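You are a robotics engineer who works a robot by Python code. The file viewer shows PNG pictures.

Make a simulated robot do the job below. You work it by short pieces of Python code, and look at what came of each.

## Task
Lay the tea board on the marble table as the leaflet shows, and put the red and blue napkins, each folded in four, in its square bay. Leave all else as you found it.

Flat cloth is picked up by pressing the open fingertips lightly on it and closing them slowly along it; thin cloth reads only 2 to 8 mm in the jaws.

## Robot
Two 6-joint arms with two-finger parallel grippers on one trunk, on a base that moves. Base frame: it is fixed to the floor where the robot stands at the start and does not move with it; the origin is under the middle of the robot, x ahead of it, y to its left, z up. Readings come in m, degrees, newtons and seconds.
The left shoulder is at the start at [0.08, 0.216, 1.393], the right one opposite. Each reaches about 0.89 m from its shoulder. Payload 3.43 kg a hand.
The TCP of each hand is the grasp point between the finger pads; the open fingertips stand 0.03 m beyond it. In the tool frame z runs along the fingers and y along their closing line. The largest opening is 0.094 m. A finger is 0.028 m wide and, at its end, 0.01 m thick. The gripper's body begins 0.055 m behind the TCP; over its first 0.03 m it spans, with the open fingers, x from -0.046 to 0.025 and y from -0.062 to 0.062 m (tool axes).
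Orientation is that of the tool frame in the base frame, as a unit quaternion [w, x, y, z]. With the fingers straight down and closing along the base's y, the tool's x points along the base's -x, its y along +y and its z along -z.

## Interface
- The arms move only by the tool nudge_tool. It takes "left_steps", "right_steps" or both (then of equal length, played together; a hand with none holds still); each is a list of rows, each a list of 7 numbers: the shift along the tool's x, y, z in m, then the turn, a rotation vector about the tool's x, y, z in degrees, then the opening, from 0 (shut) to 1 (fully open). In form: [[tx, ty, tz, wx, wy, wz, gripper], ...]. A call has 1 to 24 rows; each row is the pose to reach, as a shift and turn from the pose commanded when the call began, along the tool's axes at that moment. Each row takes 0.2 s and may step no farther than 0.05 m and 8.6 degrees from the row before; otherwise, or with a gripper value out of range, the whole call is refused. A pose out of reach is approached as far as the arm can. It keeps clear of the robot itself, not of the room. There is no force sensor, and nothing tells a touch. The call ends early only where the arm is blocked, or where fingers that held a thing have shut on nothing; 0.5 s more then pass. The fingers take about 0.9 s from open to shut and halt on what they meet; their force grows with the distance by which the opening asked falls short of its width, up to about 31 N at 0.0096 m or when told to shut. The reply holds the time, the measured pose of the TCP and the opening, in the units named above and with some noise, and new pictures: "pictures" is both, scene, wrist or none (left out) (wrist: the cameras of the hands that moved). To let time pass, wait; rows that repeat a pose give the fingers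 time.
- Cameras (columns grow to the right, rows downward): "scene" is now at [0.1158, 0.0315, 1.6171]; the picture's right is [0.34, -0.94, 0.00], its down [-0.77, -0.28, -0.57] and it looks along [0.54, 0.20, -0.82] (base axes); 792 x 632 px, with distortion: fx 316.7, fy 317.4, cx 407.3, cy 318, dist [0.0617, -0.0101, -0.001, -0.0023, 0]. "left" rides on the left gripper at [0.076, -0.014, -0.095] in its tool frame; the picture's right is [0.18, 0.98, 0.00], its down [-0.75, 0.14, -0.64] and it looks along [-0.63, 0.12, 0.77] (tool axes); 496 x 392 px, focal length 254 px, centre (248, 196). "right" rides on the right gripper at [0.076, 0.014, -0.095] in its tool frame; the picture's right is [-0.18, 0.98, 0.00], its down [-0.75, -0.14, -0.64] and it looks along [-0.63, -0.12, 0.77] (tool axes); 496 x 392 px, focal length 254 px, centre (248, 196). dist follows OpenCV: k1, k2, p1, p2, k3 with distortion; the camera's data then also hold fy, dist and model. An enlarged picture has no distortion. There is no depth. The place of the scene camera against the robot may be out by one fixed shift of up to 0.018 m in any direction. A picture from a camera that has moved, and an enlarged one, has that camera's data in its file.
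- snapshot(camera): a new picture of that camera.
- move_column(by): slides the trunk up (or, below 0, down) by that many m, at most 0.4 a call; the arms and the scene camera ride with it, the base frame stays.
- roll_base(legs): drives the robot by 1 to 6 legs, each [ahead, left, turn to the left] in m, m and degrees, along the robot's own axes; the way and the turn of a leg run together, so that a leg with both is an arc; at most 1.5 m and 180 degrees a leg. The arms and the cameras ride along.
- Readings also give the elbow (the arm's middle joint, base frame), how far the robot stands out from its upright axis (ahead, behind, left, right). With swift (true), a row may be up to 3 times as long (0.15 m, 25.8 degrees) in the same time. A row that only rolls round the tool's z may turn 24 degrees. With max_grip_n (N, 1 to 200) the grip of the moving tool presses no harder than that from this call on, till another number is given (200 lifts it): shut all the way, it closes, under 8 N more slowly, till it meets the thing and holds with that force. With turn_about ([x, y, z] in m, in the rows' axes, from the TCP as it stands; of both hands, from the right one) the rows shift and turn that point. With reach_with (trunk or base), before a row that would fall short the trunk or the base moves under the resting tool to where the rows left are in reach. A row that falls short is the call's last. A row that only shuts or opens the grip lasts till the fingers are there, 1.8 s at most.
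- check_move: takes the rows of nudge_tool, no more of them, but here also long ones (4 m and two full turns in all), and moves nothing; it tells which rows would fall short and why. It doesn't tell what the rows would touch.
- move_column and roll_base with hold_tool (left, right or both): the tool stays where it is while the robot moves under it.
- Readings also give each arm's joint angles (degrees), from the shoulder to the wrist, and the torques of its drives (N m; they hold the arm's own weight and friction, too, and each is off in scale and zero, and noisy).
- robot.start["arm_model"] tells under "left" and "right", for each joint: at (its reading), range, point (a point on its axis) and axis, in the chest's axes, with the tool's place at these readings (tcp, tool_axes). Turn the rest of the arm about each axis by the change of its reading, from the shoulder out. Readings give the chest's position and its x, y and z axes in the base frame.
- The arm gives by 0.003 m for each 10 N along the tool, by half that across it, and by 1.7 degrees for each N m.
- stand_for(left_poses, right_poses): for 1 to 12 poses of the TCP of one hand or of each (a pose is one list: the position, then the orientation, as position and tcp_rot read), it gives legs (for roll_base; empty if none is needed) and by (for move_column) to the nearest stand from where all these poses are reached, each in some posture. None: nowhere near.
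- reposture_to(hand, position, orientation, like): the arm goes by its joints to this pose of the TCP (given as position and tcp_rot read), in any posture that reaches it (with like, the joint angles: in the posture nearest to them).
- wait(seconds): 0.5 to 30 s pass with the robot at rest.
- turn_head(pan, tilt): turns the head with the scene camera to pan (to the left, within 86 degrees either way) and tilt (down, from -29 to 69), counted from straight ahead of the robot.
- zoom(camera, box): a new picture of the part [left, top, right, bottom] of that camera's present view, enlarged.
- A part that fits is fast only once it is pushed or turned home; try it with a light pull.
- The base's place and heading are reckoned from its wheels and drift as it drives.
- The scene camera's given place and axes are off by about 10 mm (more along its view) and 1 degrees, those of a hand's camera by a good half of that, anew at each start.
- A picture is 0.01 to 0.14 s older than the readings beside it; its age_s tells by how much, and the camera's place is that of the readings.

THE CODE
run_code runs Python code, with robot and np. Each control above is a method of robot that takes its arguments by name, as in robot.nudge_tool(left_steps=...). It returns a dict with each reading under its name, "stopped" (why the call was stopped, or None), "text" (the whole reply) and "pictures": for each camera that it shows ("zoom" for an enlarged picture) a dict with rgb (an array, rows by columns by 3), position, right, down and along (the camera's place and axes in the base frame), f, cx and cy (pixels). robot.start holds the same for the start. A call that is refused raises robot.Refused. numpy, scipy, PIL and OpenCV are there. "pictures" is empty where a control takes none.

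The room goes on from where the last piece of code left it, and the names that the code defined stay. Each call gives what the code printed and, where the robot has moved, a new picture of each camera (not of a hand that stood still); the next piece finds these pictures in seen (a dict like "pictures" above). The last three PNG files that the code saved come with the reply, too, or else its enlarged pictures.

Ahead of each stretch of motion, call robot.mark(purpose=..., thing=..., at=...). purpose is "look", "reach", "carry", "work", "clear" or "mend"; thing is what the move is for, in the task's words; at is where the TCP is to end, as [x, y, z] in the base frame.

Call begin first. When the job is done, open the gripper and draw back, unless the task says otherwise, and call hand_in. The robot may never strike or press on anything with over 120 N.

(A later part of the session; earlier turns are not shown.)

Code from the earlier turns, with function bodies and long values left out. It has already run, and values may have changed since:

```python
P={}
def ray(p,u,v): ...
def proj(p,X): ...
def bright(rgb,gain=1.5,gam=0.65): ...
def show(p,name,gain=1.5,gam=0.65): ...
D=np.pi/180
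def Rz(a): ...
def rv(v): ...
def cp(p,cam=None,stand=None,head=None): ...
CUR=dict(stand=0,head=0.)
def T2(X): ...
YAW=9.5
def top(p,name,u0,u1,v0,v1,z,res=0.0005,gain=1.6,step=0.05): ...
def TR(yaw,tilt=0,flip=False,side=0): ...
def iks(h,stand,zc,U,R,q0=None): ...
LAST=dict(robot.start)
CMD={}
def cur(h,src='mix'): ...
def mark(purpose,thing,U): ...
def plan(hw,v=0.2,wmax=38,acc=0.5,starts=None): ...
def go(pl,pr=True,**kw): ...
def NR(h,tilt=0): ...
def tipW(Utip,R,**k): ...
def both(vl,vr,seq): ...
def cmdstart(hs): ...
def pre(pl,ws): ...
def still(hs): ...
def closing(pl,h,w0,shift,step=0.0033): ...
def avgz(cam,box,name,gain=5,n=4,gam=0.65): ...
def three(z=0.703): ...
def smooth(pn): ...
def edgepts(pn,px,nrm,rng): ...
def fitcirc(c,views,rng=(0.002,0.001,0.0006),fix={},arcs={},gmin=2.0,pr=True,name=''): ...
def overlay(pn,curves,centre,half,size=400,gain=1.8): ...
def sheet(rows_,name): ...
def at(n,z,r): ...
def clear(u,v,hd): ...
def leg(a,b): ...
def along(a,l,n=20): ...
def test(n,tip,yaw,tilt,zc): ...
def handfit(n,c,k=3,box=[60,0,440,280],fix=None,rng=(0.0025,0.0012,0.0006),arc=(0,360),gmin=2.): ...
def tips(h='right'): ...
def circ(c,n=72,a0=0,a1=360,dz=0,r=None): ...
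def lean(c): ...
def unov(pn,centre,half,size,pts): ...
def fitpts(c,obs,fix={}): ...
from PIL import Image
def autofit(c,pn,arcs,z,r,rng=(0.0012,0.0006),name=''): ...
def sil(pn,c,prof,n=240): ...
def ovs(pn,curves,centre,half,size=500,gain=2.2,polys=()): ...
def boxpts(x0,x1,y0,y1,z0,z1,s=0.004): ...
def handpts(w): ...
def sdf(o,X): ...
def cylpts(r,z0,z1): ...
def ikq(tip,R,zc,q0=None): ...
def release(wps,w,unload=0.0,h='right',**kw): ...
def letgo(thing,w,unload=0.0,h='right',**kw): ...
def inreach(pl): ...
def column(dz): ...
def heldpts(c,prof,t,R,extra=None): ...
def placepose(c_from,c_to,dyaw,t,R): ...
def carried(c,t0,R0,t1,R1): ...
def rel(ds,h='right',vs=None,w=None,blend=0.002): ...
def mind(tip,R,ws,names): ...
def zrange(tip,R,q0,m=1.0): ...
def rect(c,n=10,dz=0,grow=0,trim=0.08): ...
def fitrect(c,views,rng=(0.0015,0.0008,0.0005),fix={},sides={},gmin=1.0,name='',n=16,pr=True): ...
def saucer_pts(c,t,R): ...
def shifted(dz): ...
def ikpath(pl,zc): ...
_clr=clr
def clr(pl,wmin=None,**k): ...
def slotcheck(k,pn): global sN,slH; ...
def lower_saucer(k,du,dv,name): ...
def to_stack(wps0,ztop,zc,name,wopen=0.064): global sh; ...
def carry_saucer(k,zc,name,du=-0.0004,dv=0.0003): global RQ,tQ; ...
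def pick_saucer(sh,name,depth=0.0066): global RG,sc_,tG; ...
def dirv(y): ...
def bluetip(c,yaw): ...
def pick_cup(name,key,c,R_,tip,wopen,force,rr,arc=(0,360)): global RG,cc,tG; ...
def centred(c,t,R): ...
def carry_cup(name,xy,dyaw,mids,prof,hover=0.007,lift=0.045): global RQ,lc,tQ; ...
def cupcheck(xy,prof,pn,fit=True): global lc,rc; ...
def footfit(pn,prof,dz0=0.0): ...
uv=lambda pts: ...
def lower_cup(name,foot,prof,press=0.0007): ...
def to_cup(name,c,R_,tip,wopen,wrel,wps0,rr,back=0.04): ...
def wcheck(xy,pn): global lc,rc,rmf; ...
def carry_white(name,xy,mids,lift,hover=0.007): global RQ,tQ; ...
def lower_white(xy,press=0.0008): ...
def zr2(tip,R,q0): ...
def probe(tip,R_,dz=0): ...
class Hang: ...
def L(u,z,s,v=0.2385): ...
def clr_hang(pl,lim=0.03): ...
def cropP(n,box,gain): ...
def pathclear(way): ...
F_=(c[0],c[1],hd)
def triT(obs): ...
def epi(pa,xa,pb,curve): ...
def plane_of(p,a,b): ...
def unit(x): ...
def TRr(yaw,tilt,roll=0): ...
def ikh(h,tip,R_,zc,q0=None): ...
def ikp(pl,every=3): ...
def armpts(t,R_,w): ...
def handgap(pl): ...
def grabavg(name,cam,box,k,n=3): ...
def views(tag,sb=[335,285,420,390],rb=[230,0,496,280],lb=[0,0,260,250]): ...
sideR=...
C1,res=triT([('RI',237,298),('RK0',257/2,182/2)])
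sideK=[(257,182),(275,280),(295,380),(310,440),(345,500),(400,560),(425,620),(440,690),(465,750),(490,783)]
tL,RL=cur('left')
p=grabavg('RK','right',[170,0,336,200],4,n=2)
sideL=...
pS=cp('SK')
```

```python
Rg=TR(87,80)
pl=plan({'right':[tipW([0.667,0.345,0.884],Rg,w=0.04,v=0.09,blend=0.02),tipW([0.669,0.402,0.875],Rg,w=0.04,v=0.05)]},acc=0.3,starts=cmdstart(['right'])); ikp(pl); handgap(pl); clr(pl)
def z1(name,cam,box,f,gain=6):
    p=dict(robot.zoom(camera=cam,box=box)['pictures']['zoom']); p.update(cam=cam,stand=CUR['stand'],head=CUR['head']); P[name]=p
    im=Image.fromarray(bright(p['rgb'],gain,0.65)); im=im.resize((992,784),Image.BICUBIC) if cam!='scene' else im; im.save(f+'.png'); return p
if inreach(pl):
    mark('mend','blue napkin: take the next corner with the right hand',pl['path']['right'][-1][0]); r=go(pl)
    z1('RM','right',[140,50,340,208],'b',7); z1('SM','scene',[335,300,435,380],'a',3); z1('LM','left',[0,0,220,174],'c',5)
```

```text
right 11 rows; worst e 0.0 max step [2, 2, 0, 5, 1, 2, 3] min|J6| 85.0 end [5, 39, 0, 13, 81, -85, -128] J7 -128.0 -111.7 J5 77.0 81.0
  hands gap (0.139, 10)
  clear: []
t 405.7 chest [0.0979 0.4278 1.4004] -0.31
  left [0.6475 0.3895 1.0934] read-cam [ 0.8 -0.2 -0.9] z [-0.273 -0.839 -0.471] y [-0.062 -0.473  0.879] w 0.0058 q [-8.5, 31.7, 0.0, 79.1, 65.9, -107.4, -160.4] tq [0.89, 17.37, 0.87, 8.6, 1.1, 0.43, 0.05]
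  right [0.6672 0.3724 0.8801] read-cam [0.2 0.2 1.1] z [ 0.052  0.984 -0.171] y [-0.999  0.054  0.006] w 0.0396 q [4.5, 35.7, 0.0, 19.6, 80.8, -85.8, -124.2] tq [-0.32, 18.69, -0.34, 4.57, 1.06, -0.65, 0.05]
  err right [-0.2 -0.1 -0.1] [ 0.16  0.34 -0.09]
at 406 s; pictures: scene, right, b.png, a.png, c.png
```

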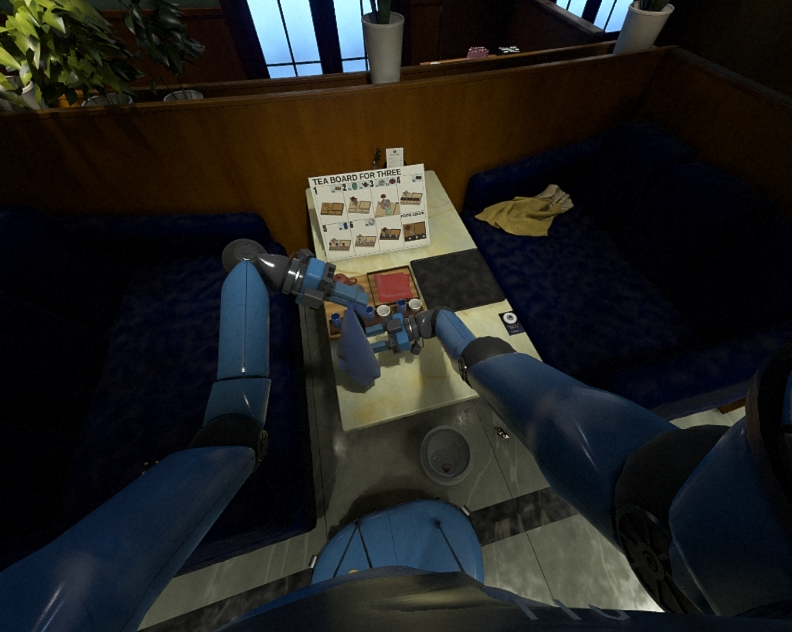

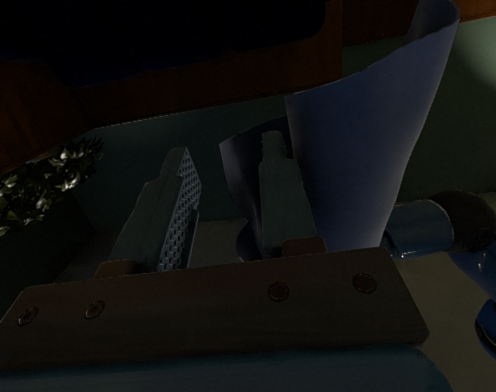

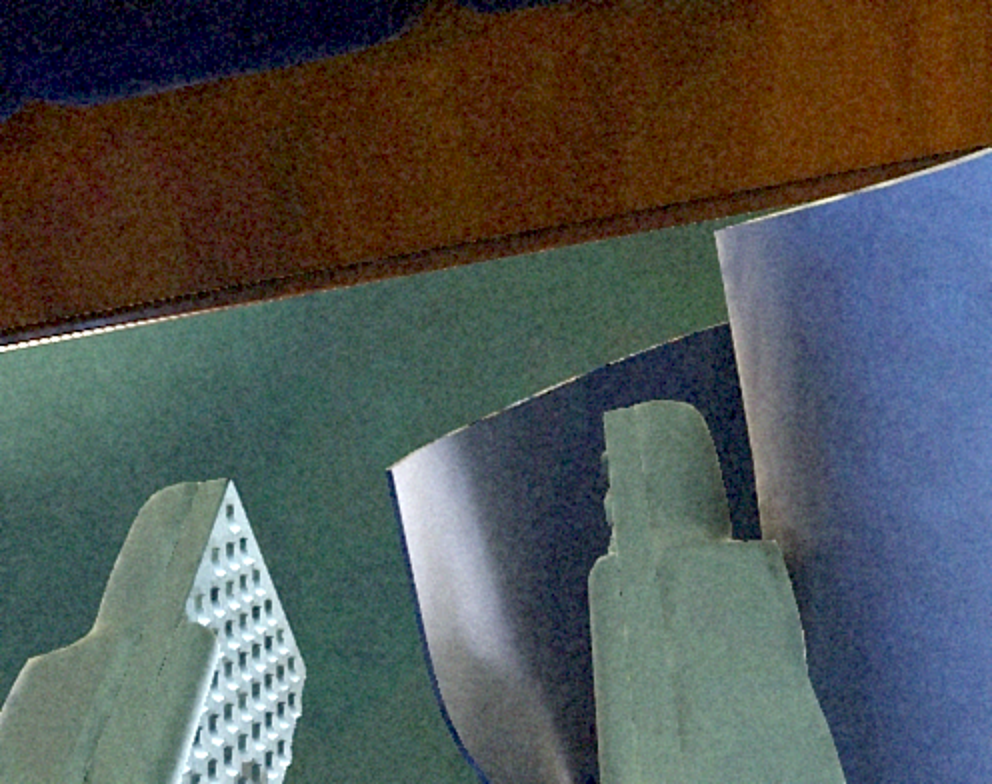

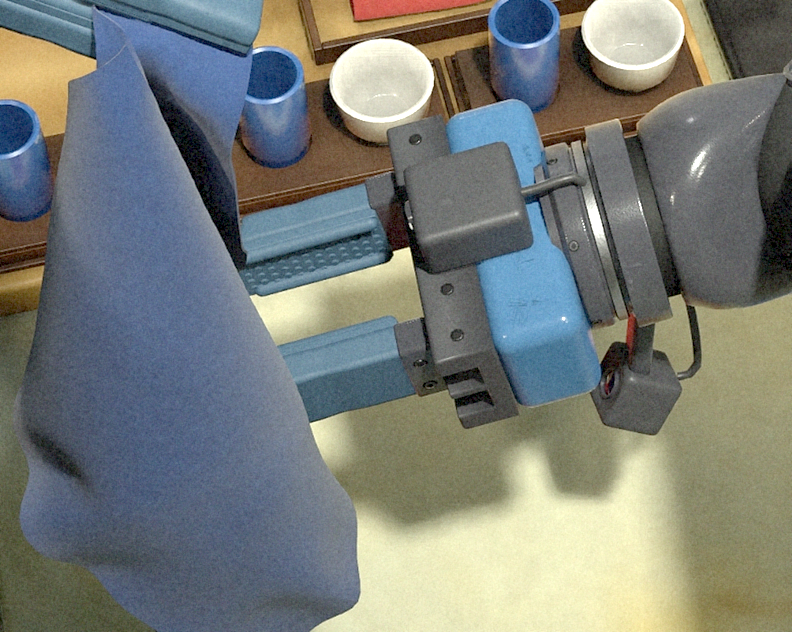

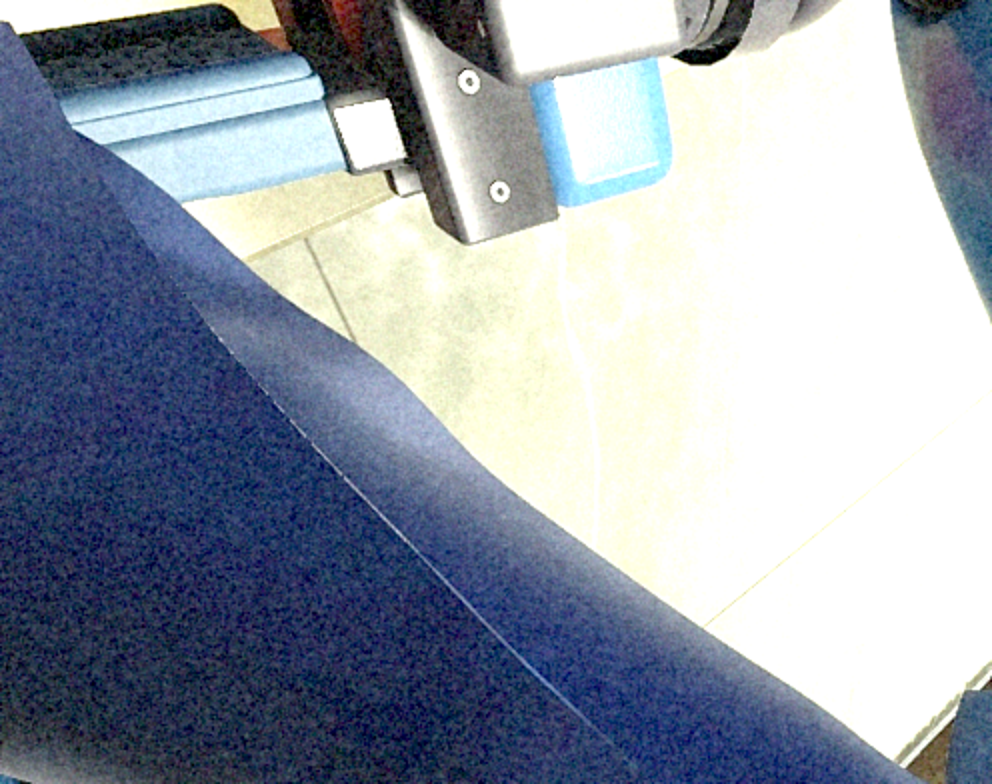

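```python
X,res=triT([('RM',390/2,468/2),('RK',251,123)]); tR,RR=cur('right','cam'); print(X,res,(RR.T@(X-tR)-[0,0,0.03]).round(4))
edgeK=[(251,123),(262,130),(285,133),(330,127),(380,112),(430,90),(465,74)]
for xa in [(420,448),(460,429),(520,402),(580,376),(650,349),(725,323)]:
    Y,e,x=epi('RM',np.array(xa)/2,'RK',edgeK); print(Y,e,x,(RR.T@(Y-tR)-[0,0,0.03]).round(4))
for xa in [(410,570),(430,670),(470,760)]:
    Y,e,x=epi('RM',np.array(xa)/2,'RK',[(251,123),(265,200),(283,280),(310,330),(350,385),(370,450)]); print('side',Y,e,x,(RR.T@(Y-tR)-[0,0,0.03]).round(4))
```

```text
[0.673  0.3967 0.8627] [0.002, 0.002] [ 0.0129 -0.0046 -0.0028]
[0.6701 0.4086 0.8651] 0.0 [291. 132.] [ 0.0086 -0.001   0.0084]
[0.6663 0.4145 0.8654] 0.0001 [314. 129.] [0.0073 0.0031 0.0139]
[0.6595 0.4213 0.8654] 0.0001 [352. 120.] [0.0063 0.0103 0.0203]
[0.6523 0.4259 0.8647] 0.0 [389. 108.] [0.0063 0.0177 0.0245]
[0.6434 0.4274 0.8633] 0.0 [430.  90.] [0.0075 0.0267 0.0258]
[0.635  0.4272 0.8619] 0.001 [465.  74.] [0.0091 0.035  0.0254]
side [0.6854 0.4463 0.8955] 0.0 [287. 287.] [-0.028  -0.0141  0.0411]
side [0.6775 0.4148 0.8969] 0.0 [299. 309.] [-0.0239 -0.0079  0.0094]
side [0.6716 0.401  0.903 ] 0.0 [322. 347.] [-0.0275 -0.0027 -0.0055]
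at 406 s; pictures: none, as the robot has not moved
```

```python
Rg=TR(87,77)
pl=plan({'right':[tipW([0.669,0.423,0.8745],Rg,w=0.036,v=0.04,blend=0.004),tipW([0.665,0.426,0.8745],Rg,w=0.02,v=0.02)]},acc=0.3,starts=cmdstart(['right']))
t,R_,w=pl['path']['right'][-1]; pl['path']['right']+=[(t,R_,0.0)]
ikp(pl)
if inreach(pl):
    mark('mend','blue napkin: take the next corner with the right hand',pl['path']['right'][-1][0]); r=go(pl)
    z1('RM','right',[140,50,340,208],'b',7); z1('SM','scene',[335,300,435,380],'a',3)
```

```text
right 6 rows; worst e 0.0 max step [1, 2, 0, 5, 1, 1, 4] min|J6| 83.0 end [2, 29, 0, 34, 79, -83, -116] J7 -124.2 -116.0 J5 79.0 80.8
t 408.0 chest [0.0978 0.4278 1.4004] -0.31
  left [0.6476 0.3896 1.0934] read-cam [ 0.6 -0.3 -0.9] z [-0.273 -0.839 -0.471] y [-0.062 -0.473  0.879] w 0.0058 q [-8.5, 31.6, 0.0, 79.1, 65.9, -107.4, -160.4] tq [0.81, 16.99, 0.81, 8.44, 1.09, 0.44, 0.06]
  right [0.6633 0.3961 0.8807] read-cam [0.2 0.3 1.3] z [ 0.049  0.973 -0.224] y [-0.999  0.051  0.005] w 0.0061 q [1.5, 29.0, 0.0, 34.9, 78.8, -83.3, -115.2] tq [-0.21, 17.65, -0.24, 5.55, 1.06, -0.57, 0.09]
  err right [-0.1 -0.7 -0.5] [0.05 0.24 0.06]
at 411 s; pictures: scene, right, b.png, a.png
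```

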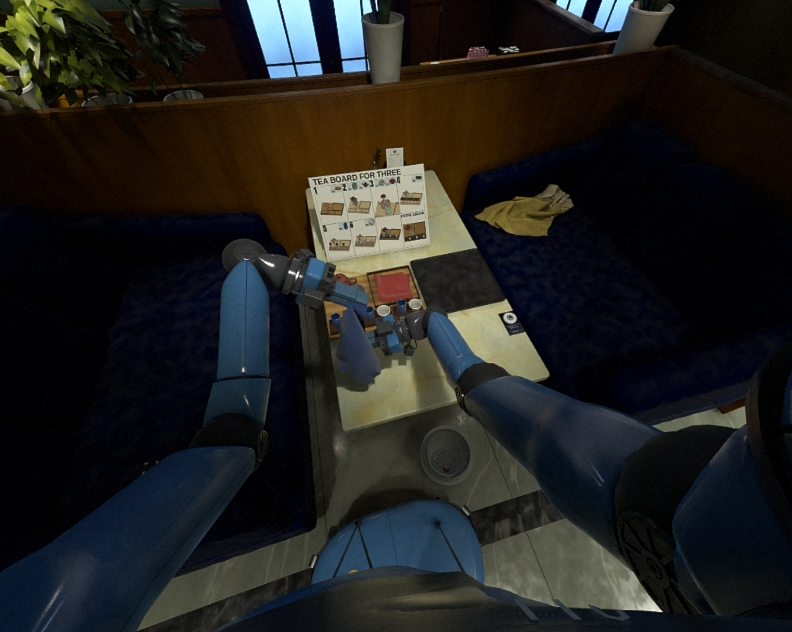

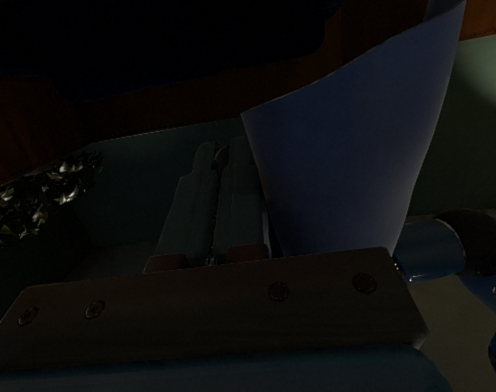

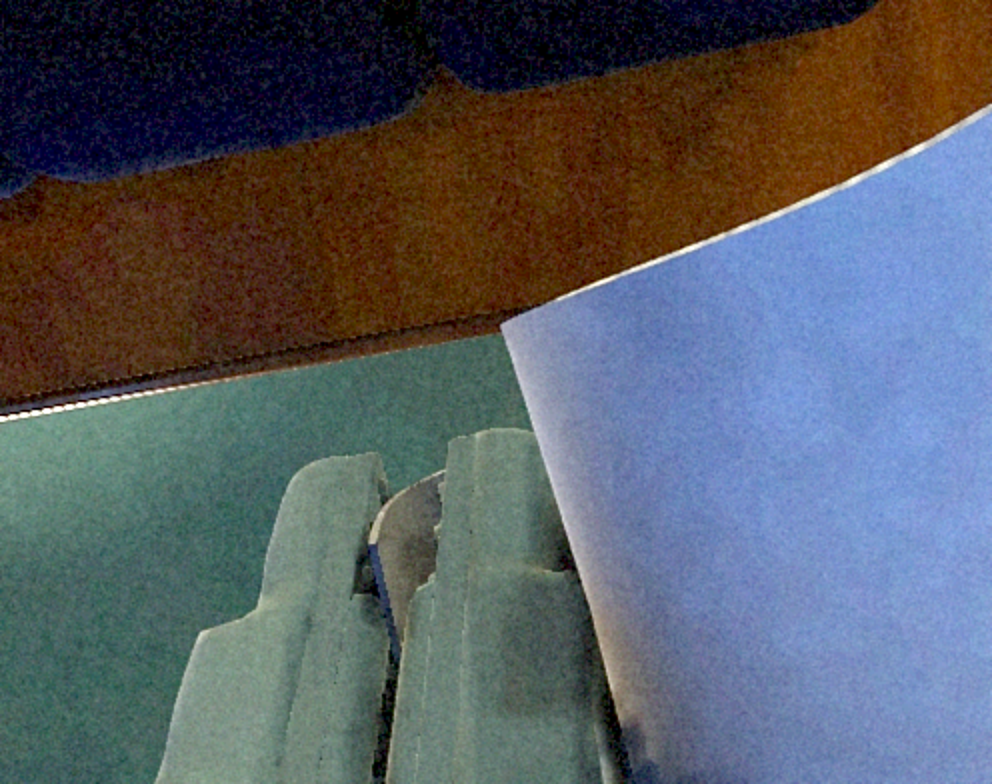

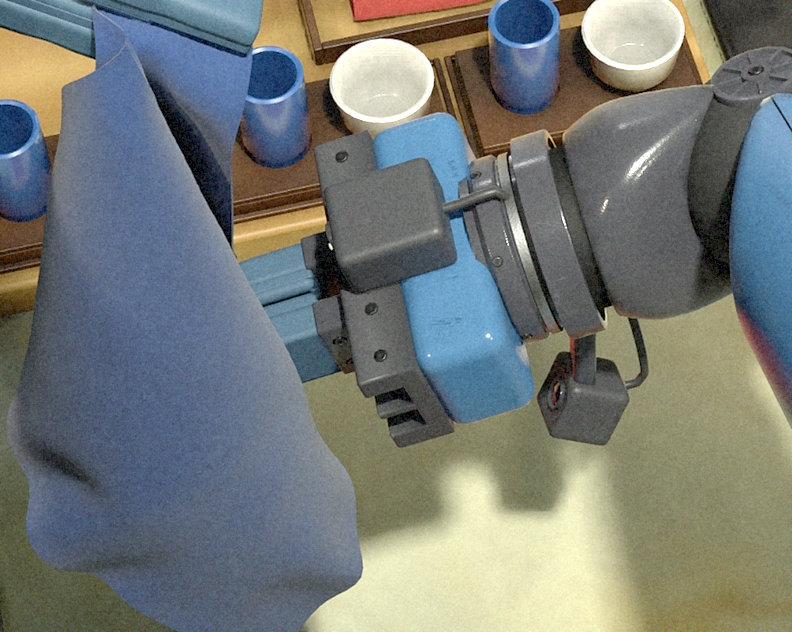

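```python
tR,RR=cur('right','cam')
for px in [(372,543),(398,655),(442,472)]:
    o,d=ray(cp('RM'),px[0]/2,px[1]/2); o=RR.T@(T2(o)-tR); d=RR.T@T2(d)
    for y0 in (-0.003,0.0,0.003): X=o+d*(y0-o[1])/d[1]; print(px,y0,(X-[0,0,0.03]).round(4),end=' | ')
    X=o+d*(0.0137-o[0])/d[0]; print('x=.0137:',(X-[0,0,0.03]).round(4))
def RRt(a,b): return rv([0,-b*D,0])@TR(90,a)
EXL=np.array([-0.0137,0,0.029]); EXR=np.array([-0.0137,0,0.005])
def span(pl): return [round(float(np.linalg.norm((a[0]+a[1]@EXL)-(b[0]+b[1]@EXR))),3) for a,b in zip(pl['path']['left'],pl['path']['right'])]
pl=plan({'left':[tipW([0.665,0.385,1.065],TRr(-88,64,86),blend=0.05),tipW([0.70,0.413,0.99],TRr(-48,72,92))],
         'right':[tipW([0.678,0.315,0.945],RRt(48,6),blend=0.05),tipW([0.70,0.205,0.975],RRt(-6,20))]},v=0.10,acc=0.3,wmax=24,starts=cmdstart(['left','right']))
Q=ikp(pl); handgap(pl); print(span(pl)); print(inreach(pl)); print(Q['right'][::3].astype(int))
```

```text
(372, 543) -0.003 [ 0.0127 -0.003  -0.0167] | (372, 543) 0.0 [ 0.0195  0.     -0.0281] | (372, 543) 0.003 [ 0.0263  0.003  -0.0395] | x=.0137: [ 0.0137 -0.0026 -0.0184]
(398, 655) -0.003 [ 0.0016 -0.003  -0.0205] | (398, 655) 0.0 [ 0.0096  0.     -0.0315] | (398, 655) 0.003 [ 0.0176  0.003  -0.0424] | x=.0137: [ 0.0137  0.0015 -0.0371]
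(442, 472) -0.003 [-0.0062 -0.003   0.0302] | (442, 472) 0.0 [0.0026 0.     0.0138] | (442, 472) 0.003 [ 0.0115  0.003  -0.0027] | x=.0137: [ 0.0137  0.0038 -0.0068]
  left 21 rows; worst e 0.0 max step [1, 2, 0, 2, 1, 4, 1] min|J6| 47.0 end [-10, 3, 0, 97, 53, -47, -148] J7 -160.4 -148.0 J5 53.0 66.0
  right 21 rows; worst e 0.0 max step [2, 3, 0, 9, 5, 3, 5] min|J6| 83.3 end [-3, 19, 0, 101, -7, -100, -89] J7 -115.2 -88.0 J5 -7.0 78.8
  hands gap (0.094, 4)
[0.19, 0.177, 0.163, 0.15, 0.139, 0.131, 0.126, 0.123, 0.122, 0.123, 0.125, 0.128, 0.132, 0.137, 0.144, 0.151, 0.158, 0.167, 0.176, 0.182, 0.184]
True
[[   1   29    0   34   78  -83 -115]
 [   4   23    0   55   68  -87 -103]
 [   7   22    0   71   56  -94  -95]
 [   7   21    0   83   43  -99  -90]
 [   6   20    0   91   30 -101  -88]
 [   3   20    0   97   16 -102  -88]
 [   0   19    0  100    2 -101  -89]
 [  -3   19    0  101   -7 -100  -89]]
at 415 s; pictures: scene
```

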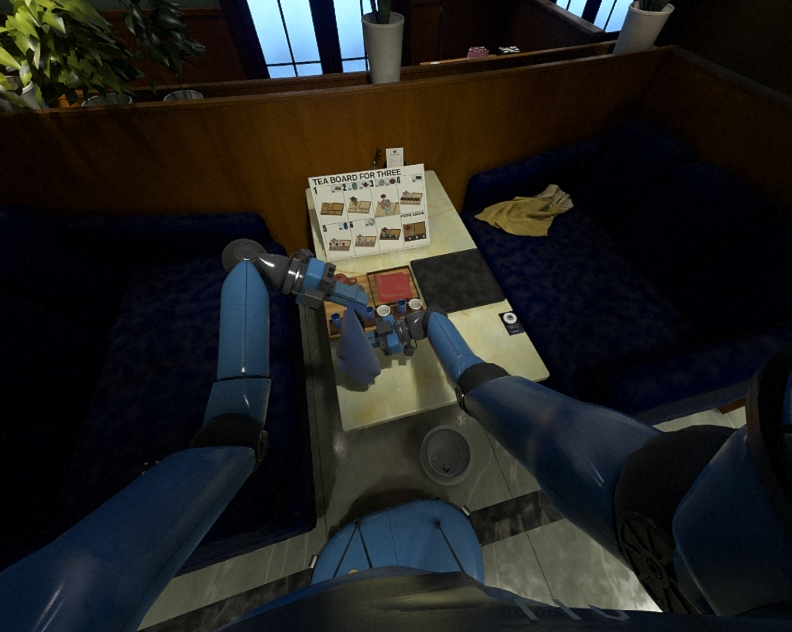

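```python
mark('mend','blue napkin: spread it flat between the hands',pl['path']['right'][-1][0]); r=go(pl)
__import__('time').sleep(2)
z1('SN','scene',[310,265,470,393],'a',3); z1('RN','right',[0,0,496,392],'b',4); z1('LN','left',[0,0,496,392],'c',4);
```

```text
t 420.1 chest [0.0979 0.4278 1.4004] -0.31
  left [0.6804 0.4339 0.9988] read-cam [ 0.5 -0.5 -0.9] z [ 0.634 -0.708 -0.311] y [ 0.184 -0.254  0.95 ] w 0.0058 q [-9.5, 3.4, 0.0, 97.0, 53.3, -47.4, -148.0] tq [0.2, 10.14, 0.91, 9.8, 0.68, 0.85, 0.1]
  right [0.6899 0.208  1.0035] read-cam [0.3 0.2 1.1] z [ 0.338 -0.099 -0.936] y [-0.941 -0.001 -0.339] w 0.0061 q [-2.5, 18.8, 0.0, 101.4, -6.7, -100.5, -89.2] tq [-0.15, 16.06, -0.33, 6.55, -0.09, 0.28, 0.07]
  err left [-0.5 -0.3 -0.4] [-0.    0.17 -0.1 ]
  err right [ 0.1 -0.1  0.5] [0.28 0.13 0.14]
at 425 s; pictures: scene, right, left, a.png, b.png, c.png
```

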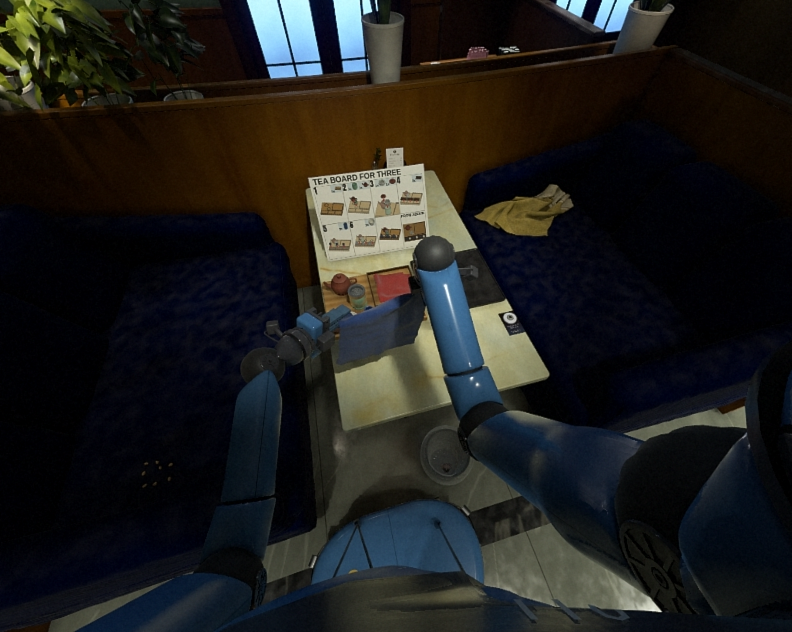

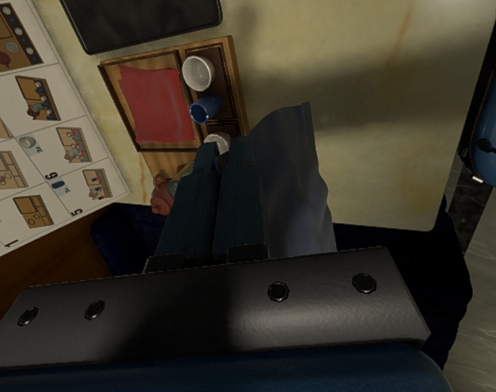

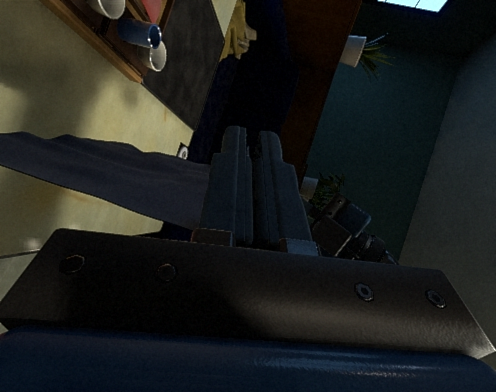

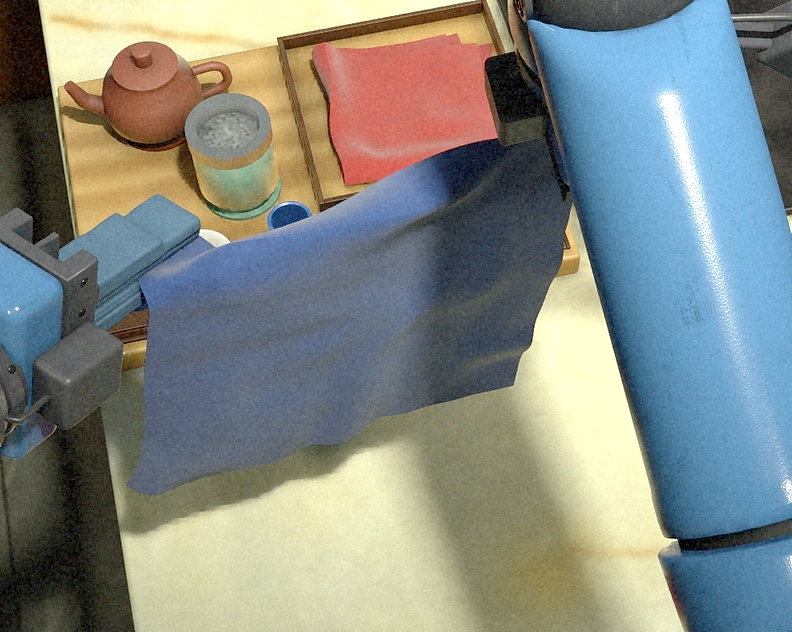

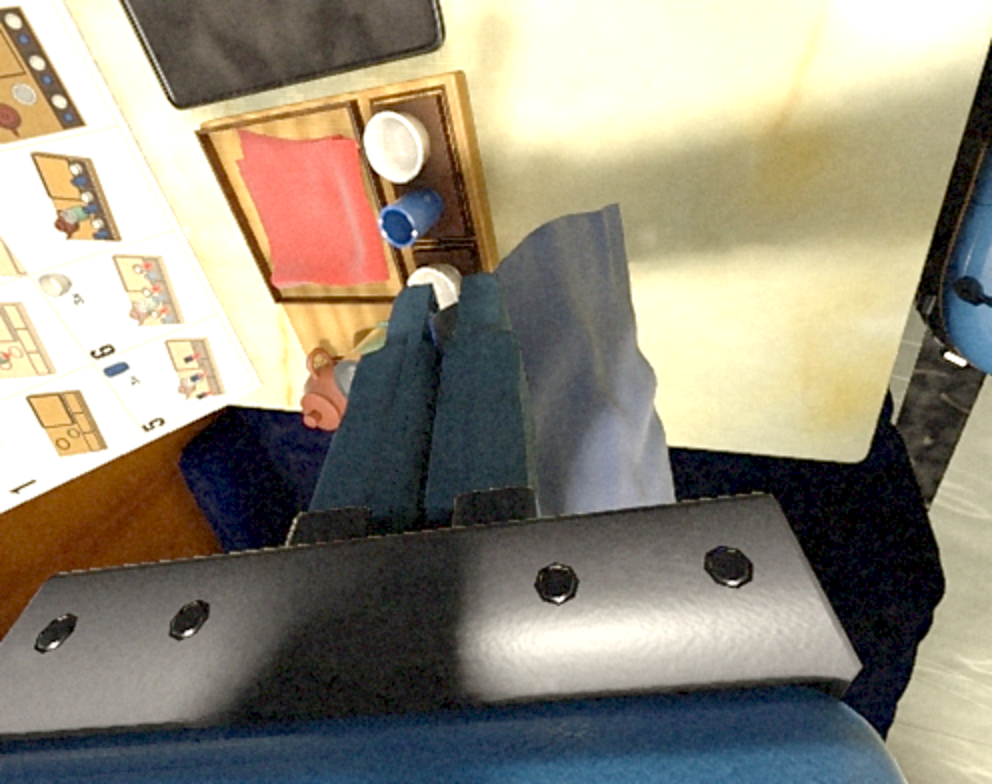

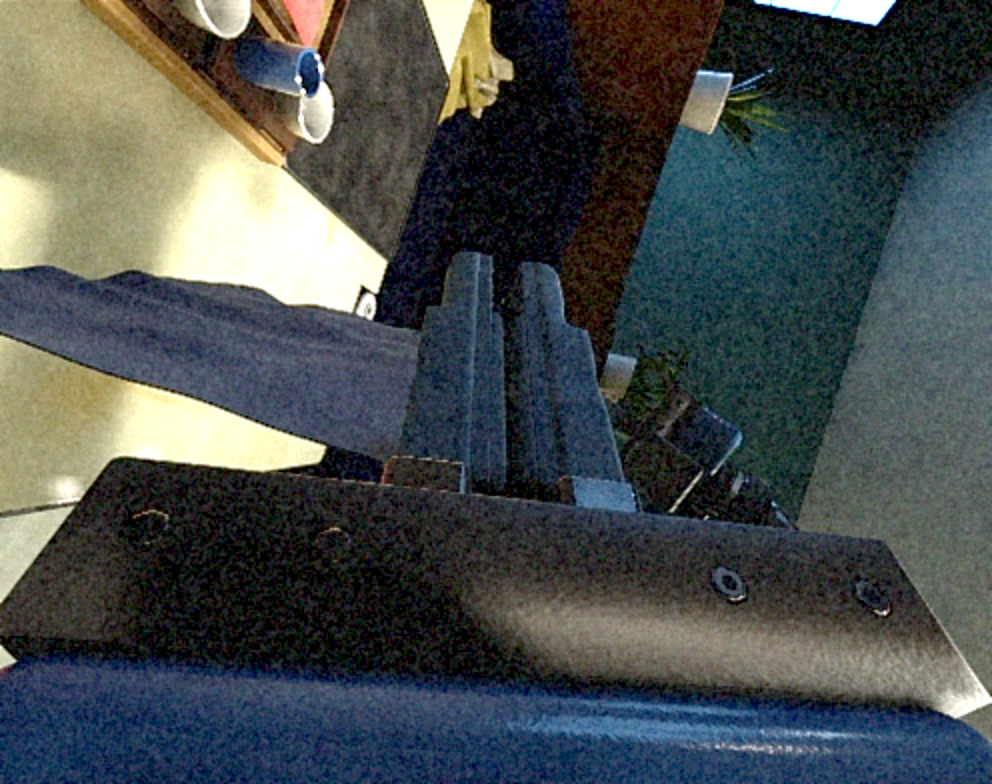

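```python
p=grabavg('SN','scene',[325,285,430,375],6,n=2); Image.fromarray(bright(p['rgb'],3.2,0.65)).resize((int(p['rgb'].shape[1]*1.5),int(p['rgb'].shape[0]*1.5)),Image.BICUBIC).save('a.png')
p=grabavg('RN','right',[230,80,360,260],4,n=2); show(p,'b',gain=4)
p=grabavg('LN','left',[0,110,220,250],4,n=2); show(p,'c',gain=5)
```

```text
at 435 s; pictures: a.png, b.png, c.png
```

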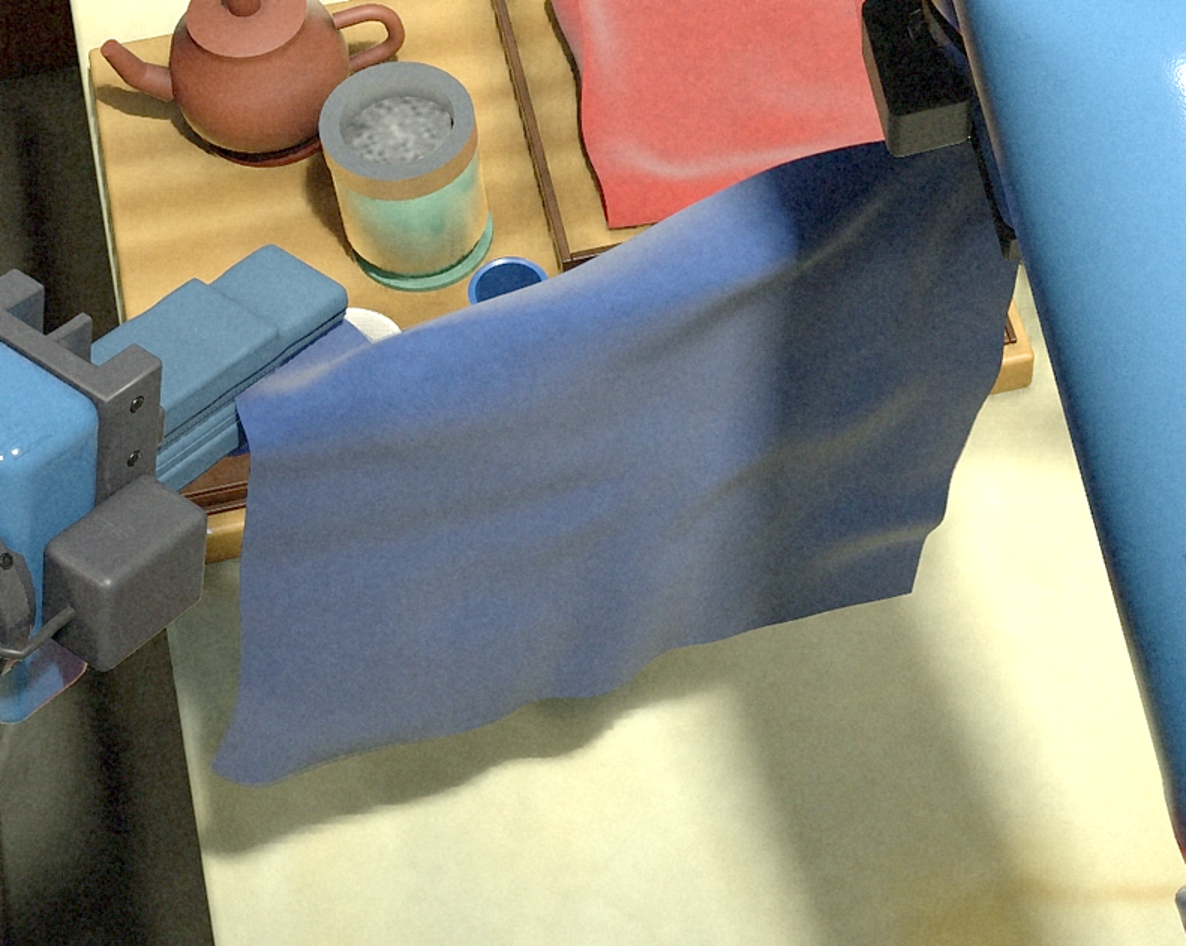

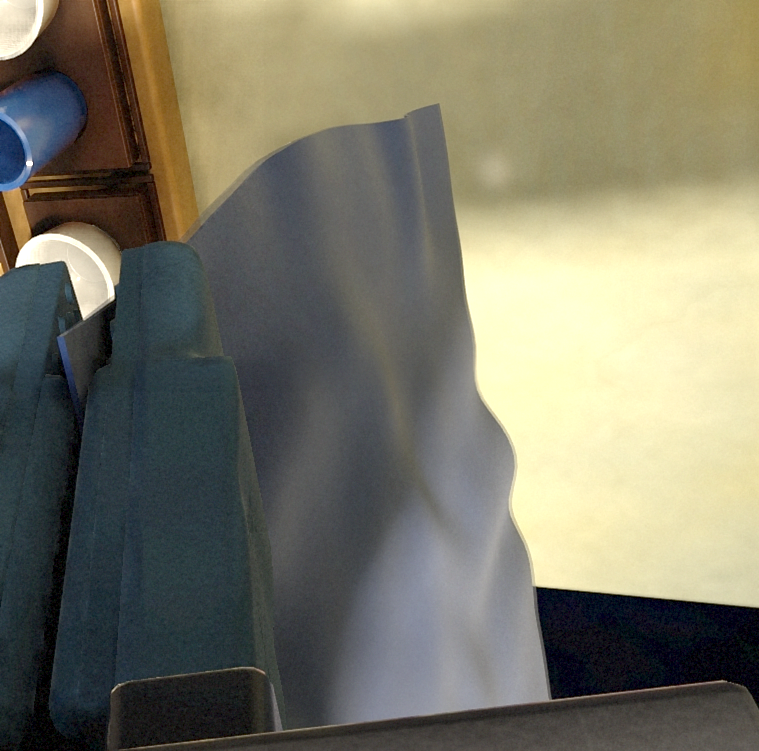

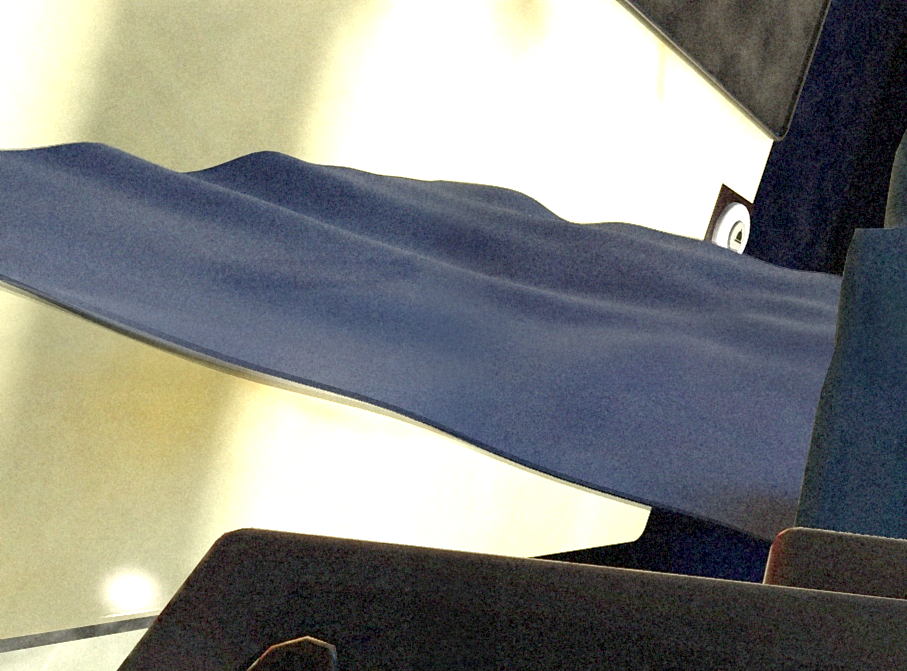

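```python
print('BR',triT([('SN',911/1.5,593/1.5),('RN',439,104)]))
botS=np.array([(911,593),(820,612),(740,635),(670,650),(620,685),(590,697),(535,700),(480,727),(400,745),(330,762),(260,786),(213,770)])/1.5
for xa in [(450,190),(465,290),(478,390),(515,460),(511,515),(535,590),(549,695)]: print(xa,epi('RN',xa,'SN',botS))
leftS=np.array([(238,400),(248,450),(245,520),(240,600),(240,690),(228,735),(213,770)])/1.5
for xa in [(0,280),(150,335),(300,382),(450,435),(650,505)]: print('L',xa,epi('LN',xa,'SN',leftS))
o,d=ray(cp('SN'),213/1.5,770/1.5); o,d=T2(o),T2(d)
for z in (0.74,0.75,0.76,0.77,0.78): print((o+d*(z-o[2])/d[2]).round(4))
for h,c_ in (('left',[0.006,0,0.01]),('right',[0.0137,0,0.012])):
    t,R_=cur(h); print(h,(t+R_@c_).round(4))
```

```text
BR (array([0.6917, 0.2393, 0.7623]), [0.001, 0.001])
(450, 190) (array([0.69  , 0.2669, 0.7649]), 0.0001, array([555., 406.]))
(465, 290) (array([0.6854, 0.2996, 0.7705]), 0.0, array([495., 423.]))
(478, 390) (array([0.6844, 0.3477, 0.756 ]), 0.0, array([405., 460.]))
(515, 460) (array([0.6681, 0.3582, 0.7848]), 0.0001, array([387., 465.]))
(511, 515) (array([0.6701, 0.3868, 0.7799]), 0.0, array([330., 480.]))
(535, 590) (array([0.66  , 0.4082, 0.7961]), 0.0, array([287., 492.]))
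(549, 695) (array([0.6538, 0.4542, 0.8044]), 0.0, array([191., 518.]))
L (0, 280) (array([0.6537, 0.4535, 0.8924]), 0.0001, array([160., 425.]))
L (150, 335) (array([0.6531, 0.4505, 0.9098]), 0.0002, array([160., 404.]))
L (300, 382) (array([0.6529, 0.4471, 0.9263]), 0.0001, array([161., 383.]))
L (450, 435) (array([0.6523, 0.4436, 0.9435]), 0.0001, array([162., 361.]))
L (650, 505) (array([0.6517, 0.439 , 0.9671]), 0.0, array([164., 329.]))
[0.698 0.483 0.74 ]
[0.6924 0.482  0.75  ]
[0.6869 0.4809 0.76  ]
[0.6813 0.4798 0.77  ]
[0.6758 0.4788 0.78  ]
left [0.6912 0.4308 0.996 ]
right [0.6935 0.1932 0.9936]
at 438 s; pictures: none, as the robot has not moved
```

```python
def LR(ur,zr,b,du=0.035,dz=-0.028,vr=0.205,vl=0.408,tl=72,a=-6,**k):
    return tipW([ur+du,vl,zr+dz],TRr(-48,tl,92),**k),tipW([ur,vr,zr],RRt(a,b),**k)
ws=[LR(0.712,0.948,20,blend=0.02,v=0.07),LR(0.672,0.912,22,blend=0.03,v=0.08),LR(0.60,0.85,16,blend=0.03,v=0.09),LR(0.553,0.805,4,v=0.08,du=0.038,dz=-0.018)]
pl=plan({'left':[w[0] for w in ws],'right':[w[1] for w in ws]},acc=0.25,wmax=24,starts=cmdstart(['left','right']))
Q=ikp(pl); handgap(pl); print(span(pl)); clr(pl); _clr(pl,h='left',lim=0.04)
def tops3(z=0.701,u0=0.50,u1=0.76,v0=0.14,v1=0.50,res=0.0004):
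    s=grabavg('S_','scene',[325,310,450,425],5,n=1); l=grabavg('L_','left',[0,0,496,260],2,n=1); r_=grabavg('R_','right',[0,0,496,260],2,n=1)
    for n,f,g in (('S_','a',2.5),('R_','b',3),('L_','c',4)): top(cp(n),f,u0,u1,v0,v1,z,res=res,gain=g,step=0.02)
if inreach(pl) and max(span(pl))<0.192:
    mark('mend','blue napkin: lay its lower half on the table',pl['path']['right'][-1][0]); r=go(pl); tops3()
```

```text
left 20 rows; worst e 0.0314 max step [1, 2, 0, 4, 3, 2, 4] min|J6| 27.0 end [-18, -7, 0, 78, 71, -27, -172] J7 -172.0 -148.0 J5 53.3 71.0
  right 20 rows; worst e 0.0 max step [1, 3, 0, 2, 1, 2, 1] min|J6| 88.0 end [-3, 1, 0, 96, -6, -93, -88] J7 -89.2 -87.0 J5 -7.0 -6.0
  hands gap (0.152, 0)
[0.183, 0.183, 0.183, 0.184, 0.185, 0.187, 0.188, 0.188, 0.188, 0.188, 0.188, 0.188, 0.188, 0.188, 0.188, 0.187, 0.187, 0.186, 0.186, 0.185]
  clear: []
  clear: []
left hand would fall short: row 11, 12, 13, 14, 15, 16, 17, 18, 19, 20 (row 11: joint 6 at its end (1 is at the shoulder); short by 0.018 m and 1.0 degrees; another posture of the arm reaches the last pose; with reach_with the robot looks for a place from which the rows are in reach)
at 442 s; pictures: scene
```

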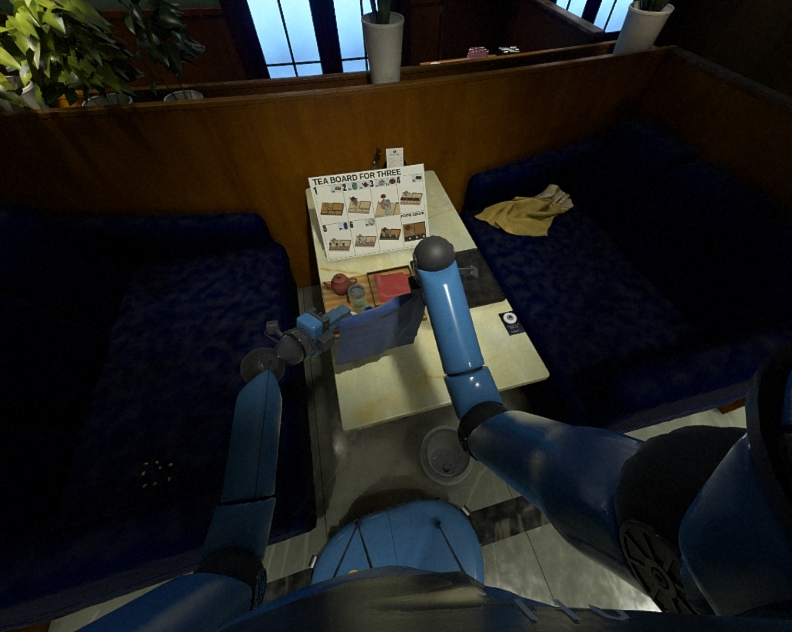

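```python
for zc in (1.40,1.36,1.32):
    for yaw,tl,ro in ((-48,50,90),(-48,58,85),(-48,65,85),(-40,60,90),(-55,58,85)):
        out=[]
        for tp in ([0.59,0.408,0.787],[0.64,0.412,0.75],[0.686,0.415,0.73]):
            q,e,el=ikh('left',tp,TRr(yaw,tl,ro),zc,LAST['left_joint angles']); out.append((q[[3,4,5,6]].astype(int).tolist(),e))
        print(zc,yaw,tl,ro,out)
    print('   right',[ikh('right',tp,RRt(-6,b),zc,LAST['right_joint angles'])[0][[3,4,5,6]].astype(int).tolist() for tp,b in (([0.712,0.205,0.945],20),([0.6,0.205,0.85],16),([0.553,0.205,0.805],4),([0.59,0.205,0.755],-12),([0.66,0.205,0.712],-8))])
```

```text
1.4 -48 50 90 [([84, 36, -38, -139], 0.0), ([65, 46, -34, -153], 0.0), ([46, 58, -31, -167], 0.0)]
1.4 -48 58 85 [([80, 55, -32, -153], 0.0), ([60, 69, -30, -170], 0.0), ([47, 69, -29, -172], 0.0142)]
1.4 -48 65 85 [([76, 74, -29, -172], 0.0022), ([62, 73, -29, -172], 0.0201), ([50, 72, -28, -172], 0.0351)]
1.4 -40 60 90 [([81, 49, -20, -147], 0.0), ([62, 72, -20, -172], 0.0008), ([50, 71, -20, -172], 0.0155)]
1.4 -55 58 85 [([78, 59, -40, -162], 0.0), ([59, 66, -38, -172], 0.0061), ([46, 65, -36, -172], 0.0228)]
   right [[95, -7, -94, -88], [102, -7, -87, -87], [96, -6, -93, -88], [61, -6, -93, -88], [13, -6, -63, -85]]
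1.36 -48 50 90 [([93, 32, -45, -133], 0.0), ([77, 39, -40, -143], 0.0), ([61, 46, -37, -153], 0.0)]
1.36 -48 58 85 [([90, 46, -37, -142], 0.0), ([73, 56, -34, -156], 0.0), ([57, 66, -33, -168], 0.0)]
1.36 -48 65 85 [([86, 64, -32, -160], 0.0), ([69, 73, -32, -172], 0.0037), ([57, 72, -32, -172], 0.0168)]
1.36 -40 60 90 [([90, 37, -26, -133], 0.0), ([74, 53, -24, -152], 0.0), ([59, 67, -23, -168], 0.0)]
1.36 -55 58 85 [([88, 53, -45, -153], 0.0), ([70, 60, -42, -164], 0.0), ([54, 65, -41, -172], 0.0043)]
   right [[100, -7, -101, -89], [108, -7, -95, -88], [103, -6, -100, -88], [71, -6, -101, -89], [40, -6, -81, -87]]
1.32 -48 50 90 [([101, 28, -51, -128], 0.0), ([86, 34, -46, -137], 0.0), ([72, 39, -43, -144], 0.0)]
1.32 -48 58 85 [([98, 40, -42, -134], 0.0), ([83, 48, -39, -145], 0.0), ([69, 55, -37, -154], 0.0)]
1.32 -48 65 85 [([95, 55, -36, -149], 0.0), ([79, 65, -35, -162], 0.0), ([64, 73, -35, -172], 0.0)]
1.32 -40 60 90 [([99, 30, -32, -125], 0.0), ([84, 42, -29, -139], 0.0), ([71, 51, -27, -150], 0.0)]
1.32 -55 58 85 [([96, 47, -49, -145], 0.0), ([80, 54, -47, -155], 0.0), ([65, 59, -45, -163], 0.0)]
   right [[103, -7, -107, -90], [114, -7, -102, -89], [109, -6, -107, -89], [79, -6, -108, -90], [54, -6, -91, -88]]
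at 442 s; pictures: none, as the robot has not moved
```

```python
mark('mend','blue napkin: lay its lower half on the table',CMD['right'][0]+[-0.147,0,-0.17])
column(-0.05)
def LR(ur,zr,b,du=0.036,dz=-0.03,vr=0.205,vl=0.408,tl=58,a=-6,**k):
    return tipW([ur+du,vl,zr+dz],TRr(-48,tl,89),**k),tipW([ur,vr,zr],RRt(a,b),**k)
print(tips('right'),tips('left'))
ws=[LR(0.706,0.944,20,tl=68,blend=0.015,v=0.05),LR(0.668,0.912,22,tl=64,blend=0.03,v=0.07),LR(0.595,0.85,16,tl=60,blend=0.03,v=0.09),LR(0.548,0.805,4,tl=57,v=0.08,du=0.038,dz=-0.022)]
ws[0]=LR(0.703,0.926,20,tl=68,blend=0.012,v=0.05); ws[1]=LR(0.665,0.903,22,tl=64,blend=0.025,v=0.07)
pl=plan({'left':[w[0] for w in ws],'right':[w[1] for w in ws]},acc=0.25,wmax=24,starts=cmdstart(['left','right']))
Q=ikp(pl); handgap(pl); print(span(pl)); clr(pl); _clr(pl,h='left',lim=0.04); print(inreach(pl))
z1('SN','scene',[310,265,470,393],'a',3); z1('RN','right',[0,0,496,392],'b',4);
```

```text
[0.6995 0.2049 0.9255] [0.6994 0.4128 0.9394]
  left 19 rows; worst e 0.0 max step [1, 2, 0, 3, 2, 1, 2] min|J6| 38.0 end [-18, -9, 0, 92, 43, -38, -143] J7 -149.0 -143.0 J5 43.0 53.1
  right 19 rows; worst e 0.0 max step [1, 3, 0, 2, 1, 2, 1] min|J6| 97.0 end [-3, 0, 0, 105, -6, -102, -89] J7 -89.2 -88.0 J5 -7.0 -6.0
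  hands gap (0.145, 17)
[0.183, 0.183, 0.183, 0.184, 0.186, 0.188, 0.188, 0.188, 0.188, 0.188, 0.188, 0.188, 0.188, 0.188, 0.188, 0.187, 0.186, 0.186, 0.186]
  clear: []
  clear: []
True
at 448 s; pictures: scene, right, left, a.png, b.png
```

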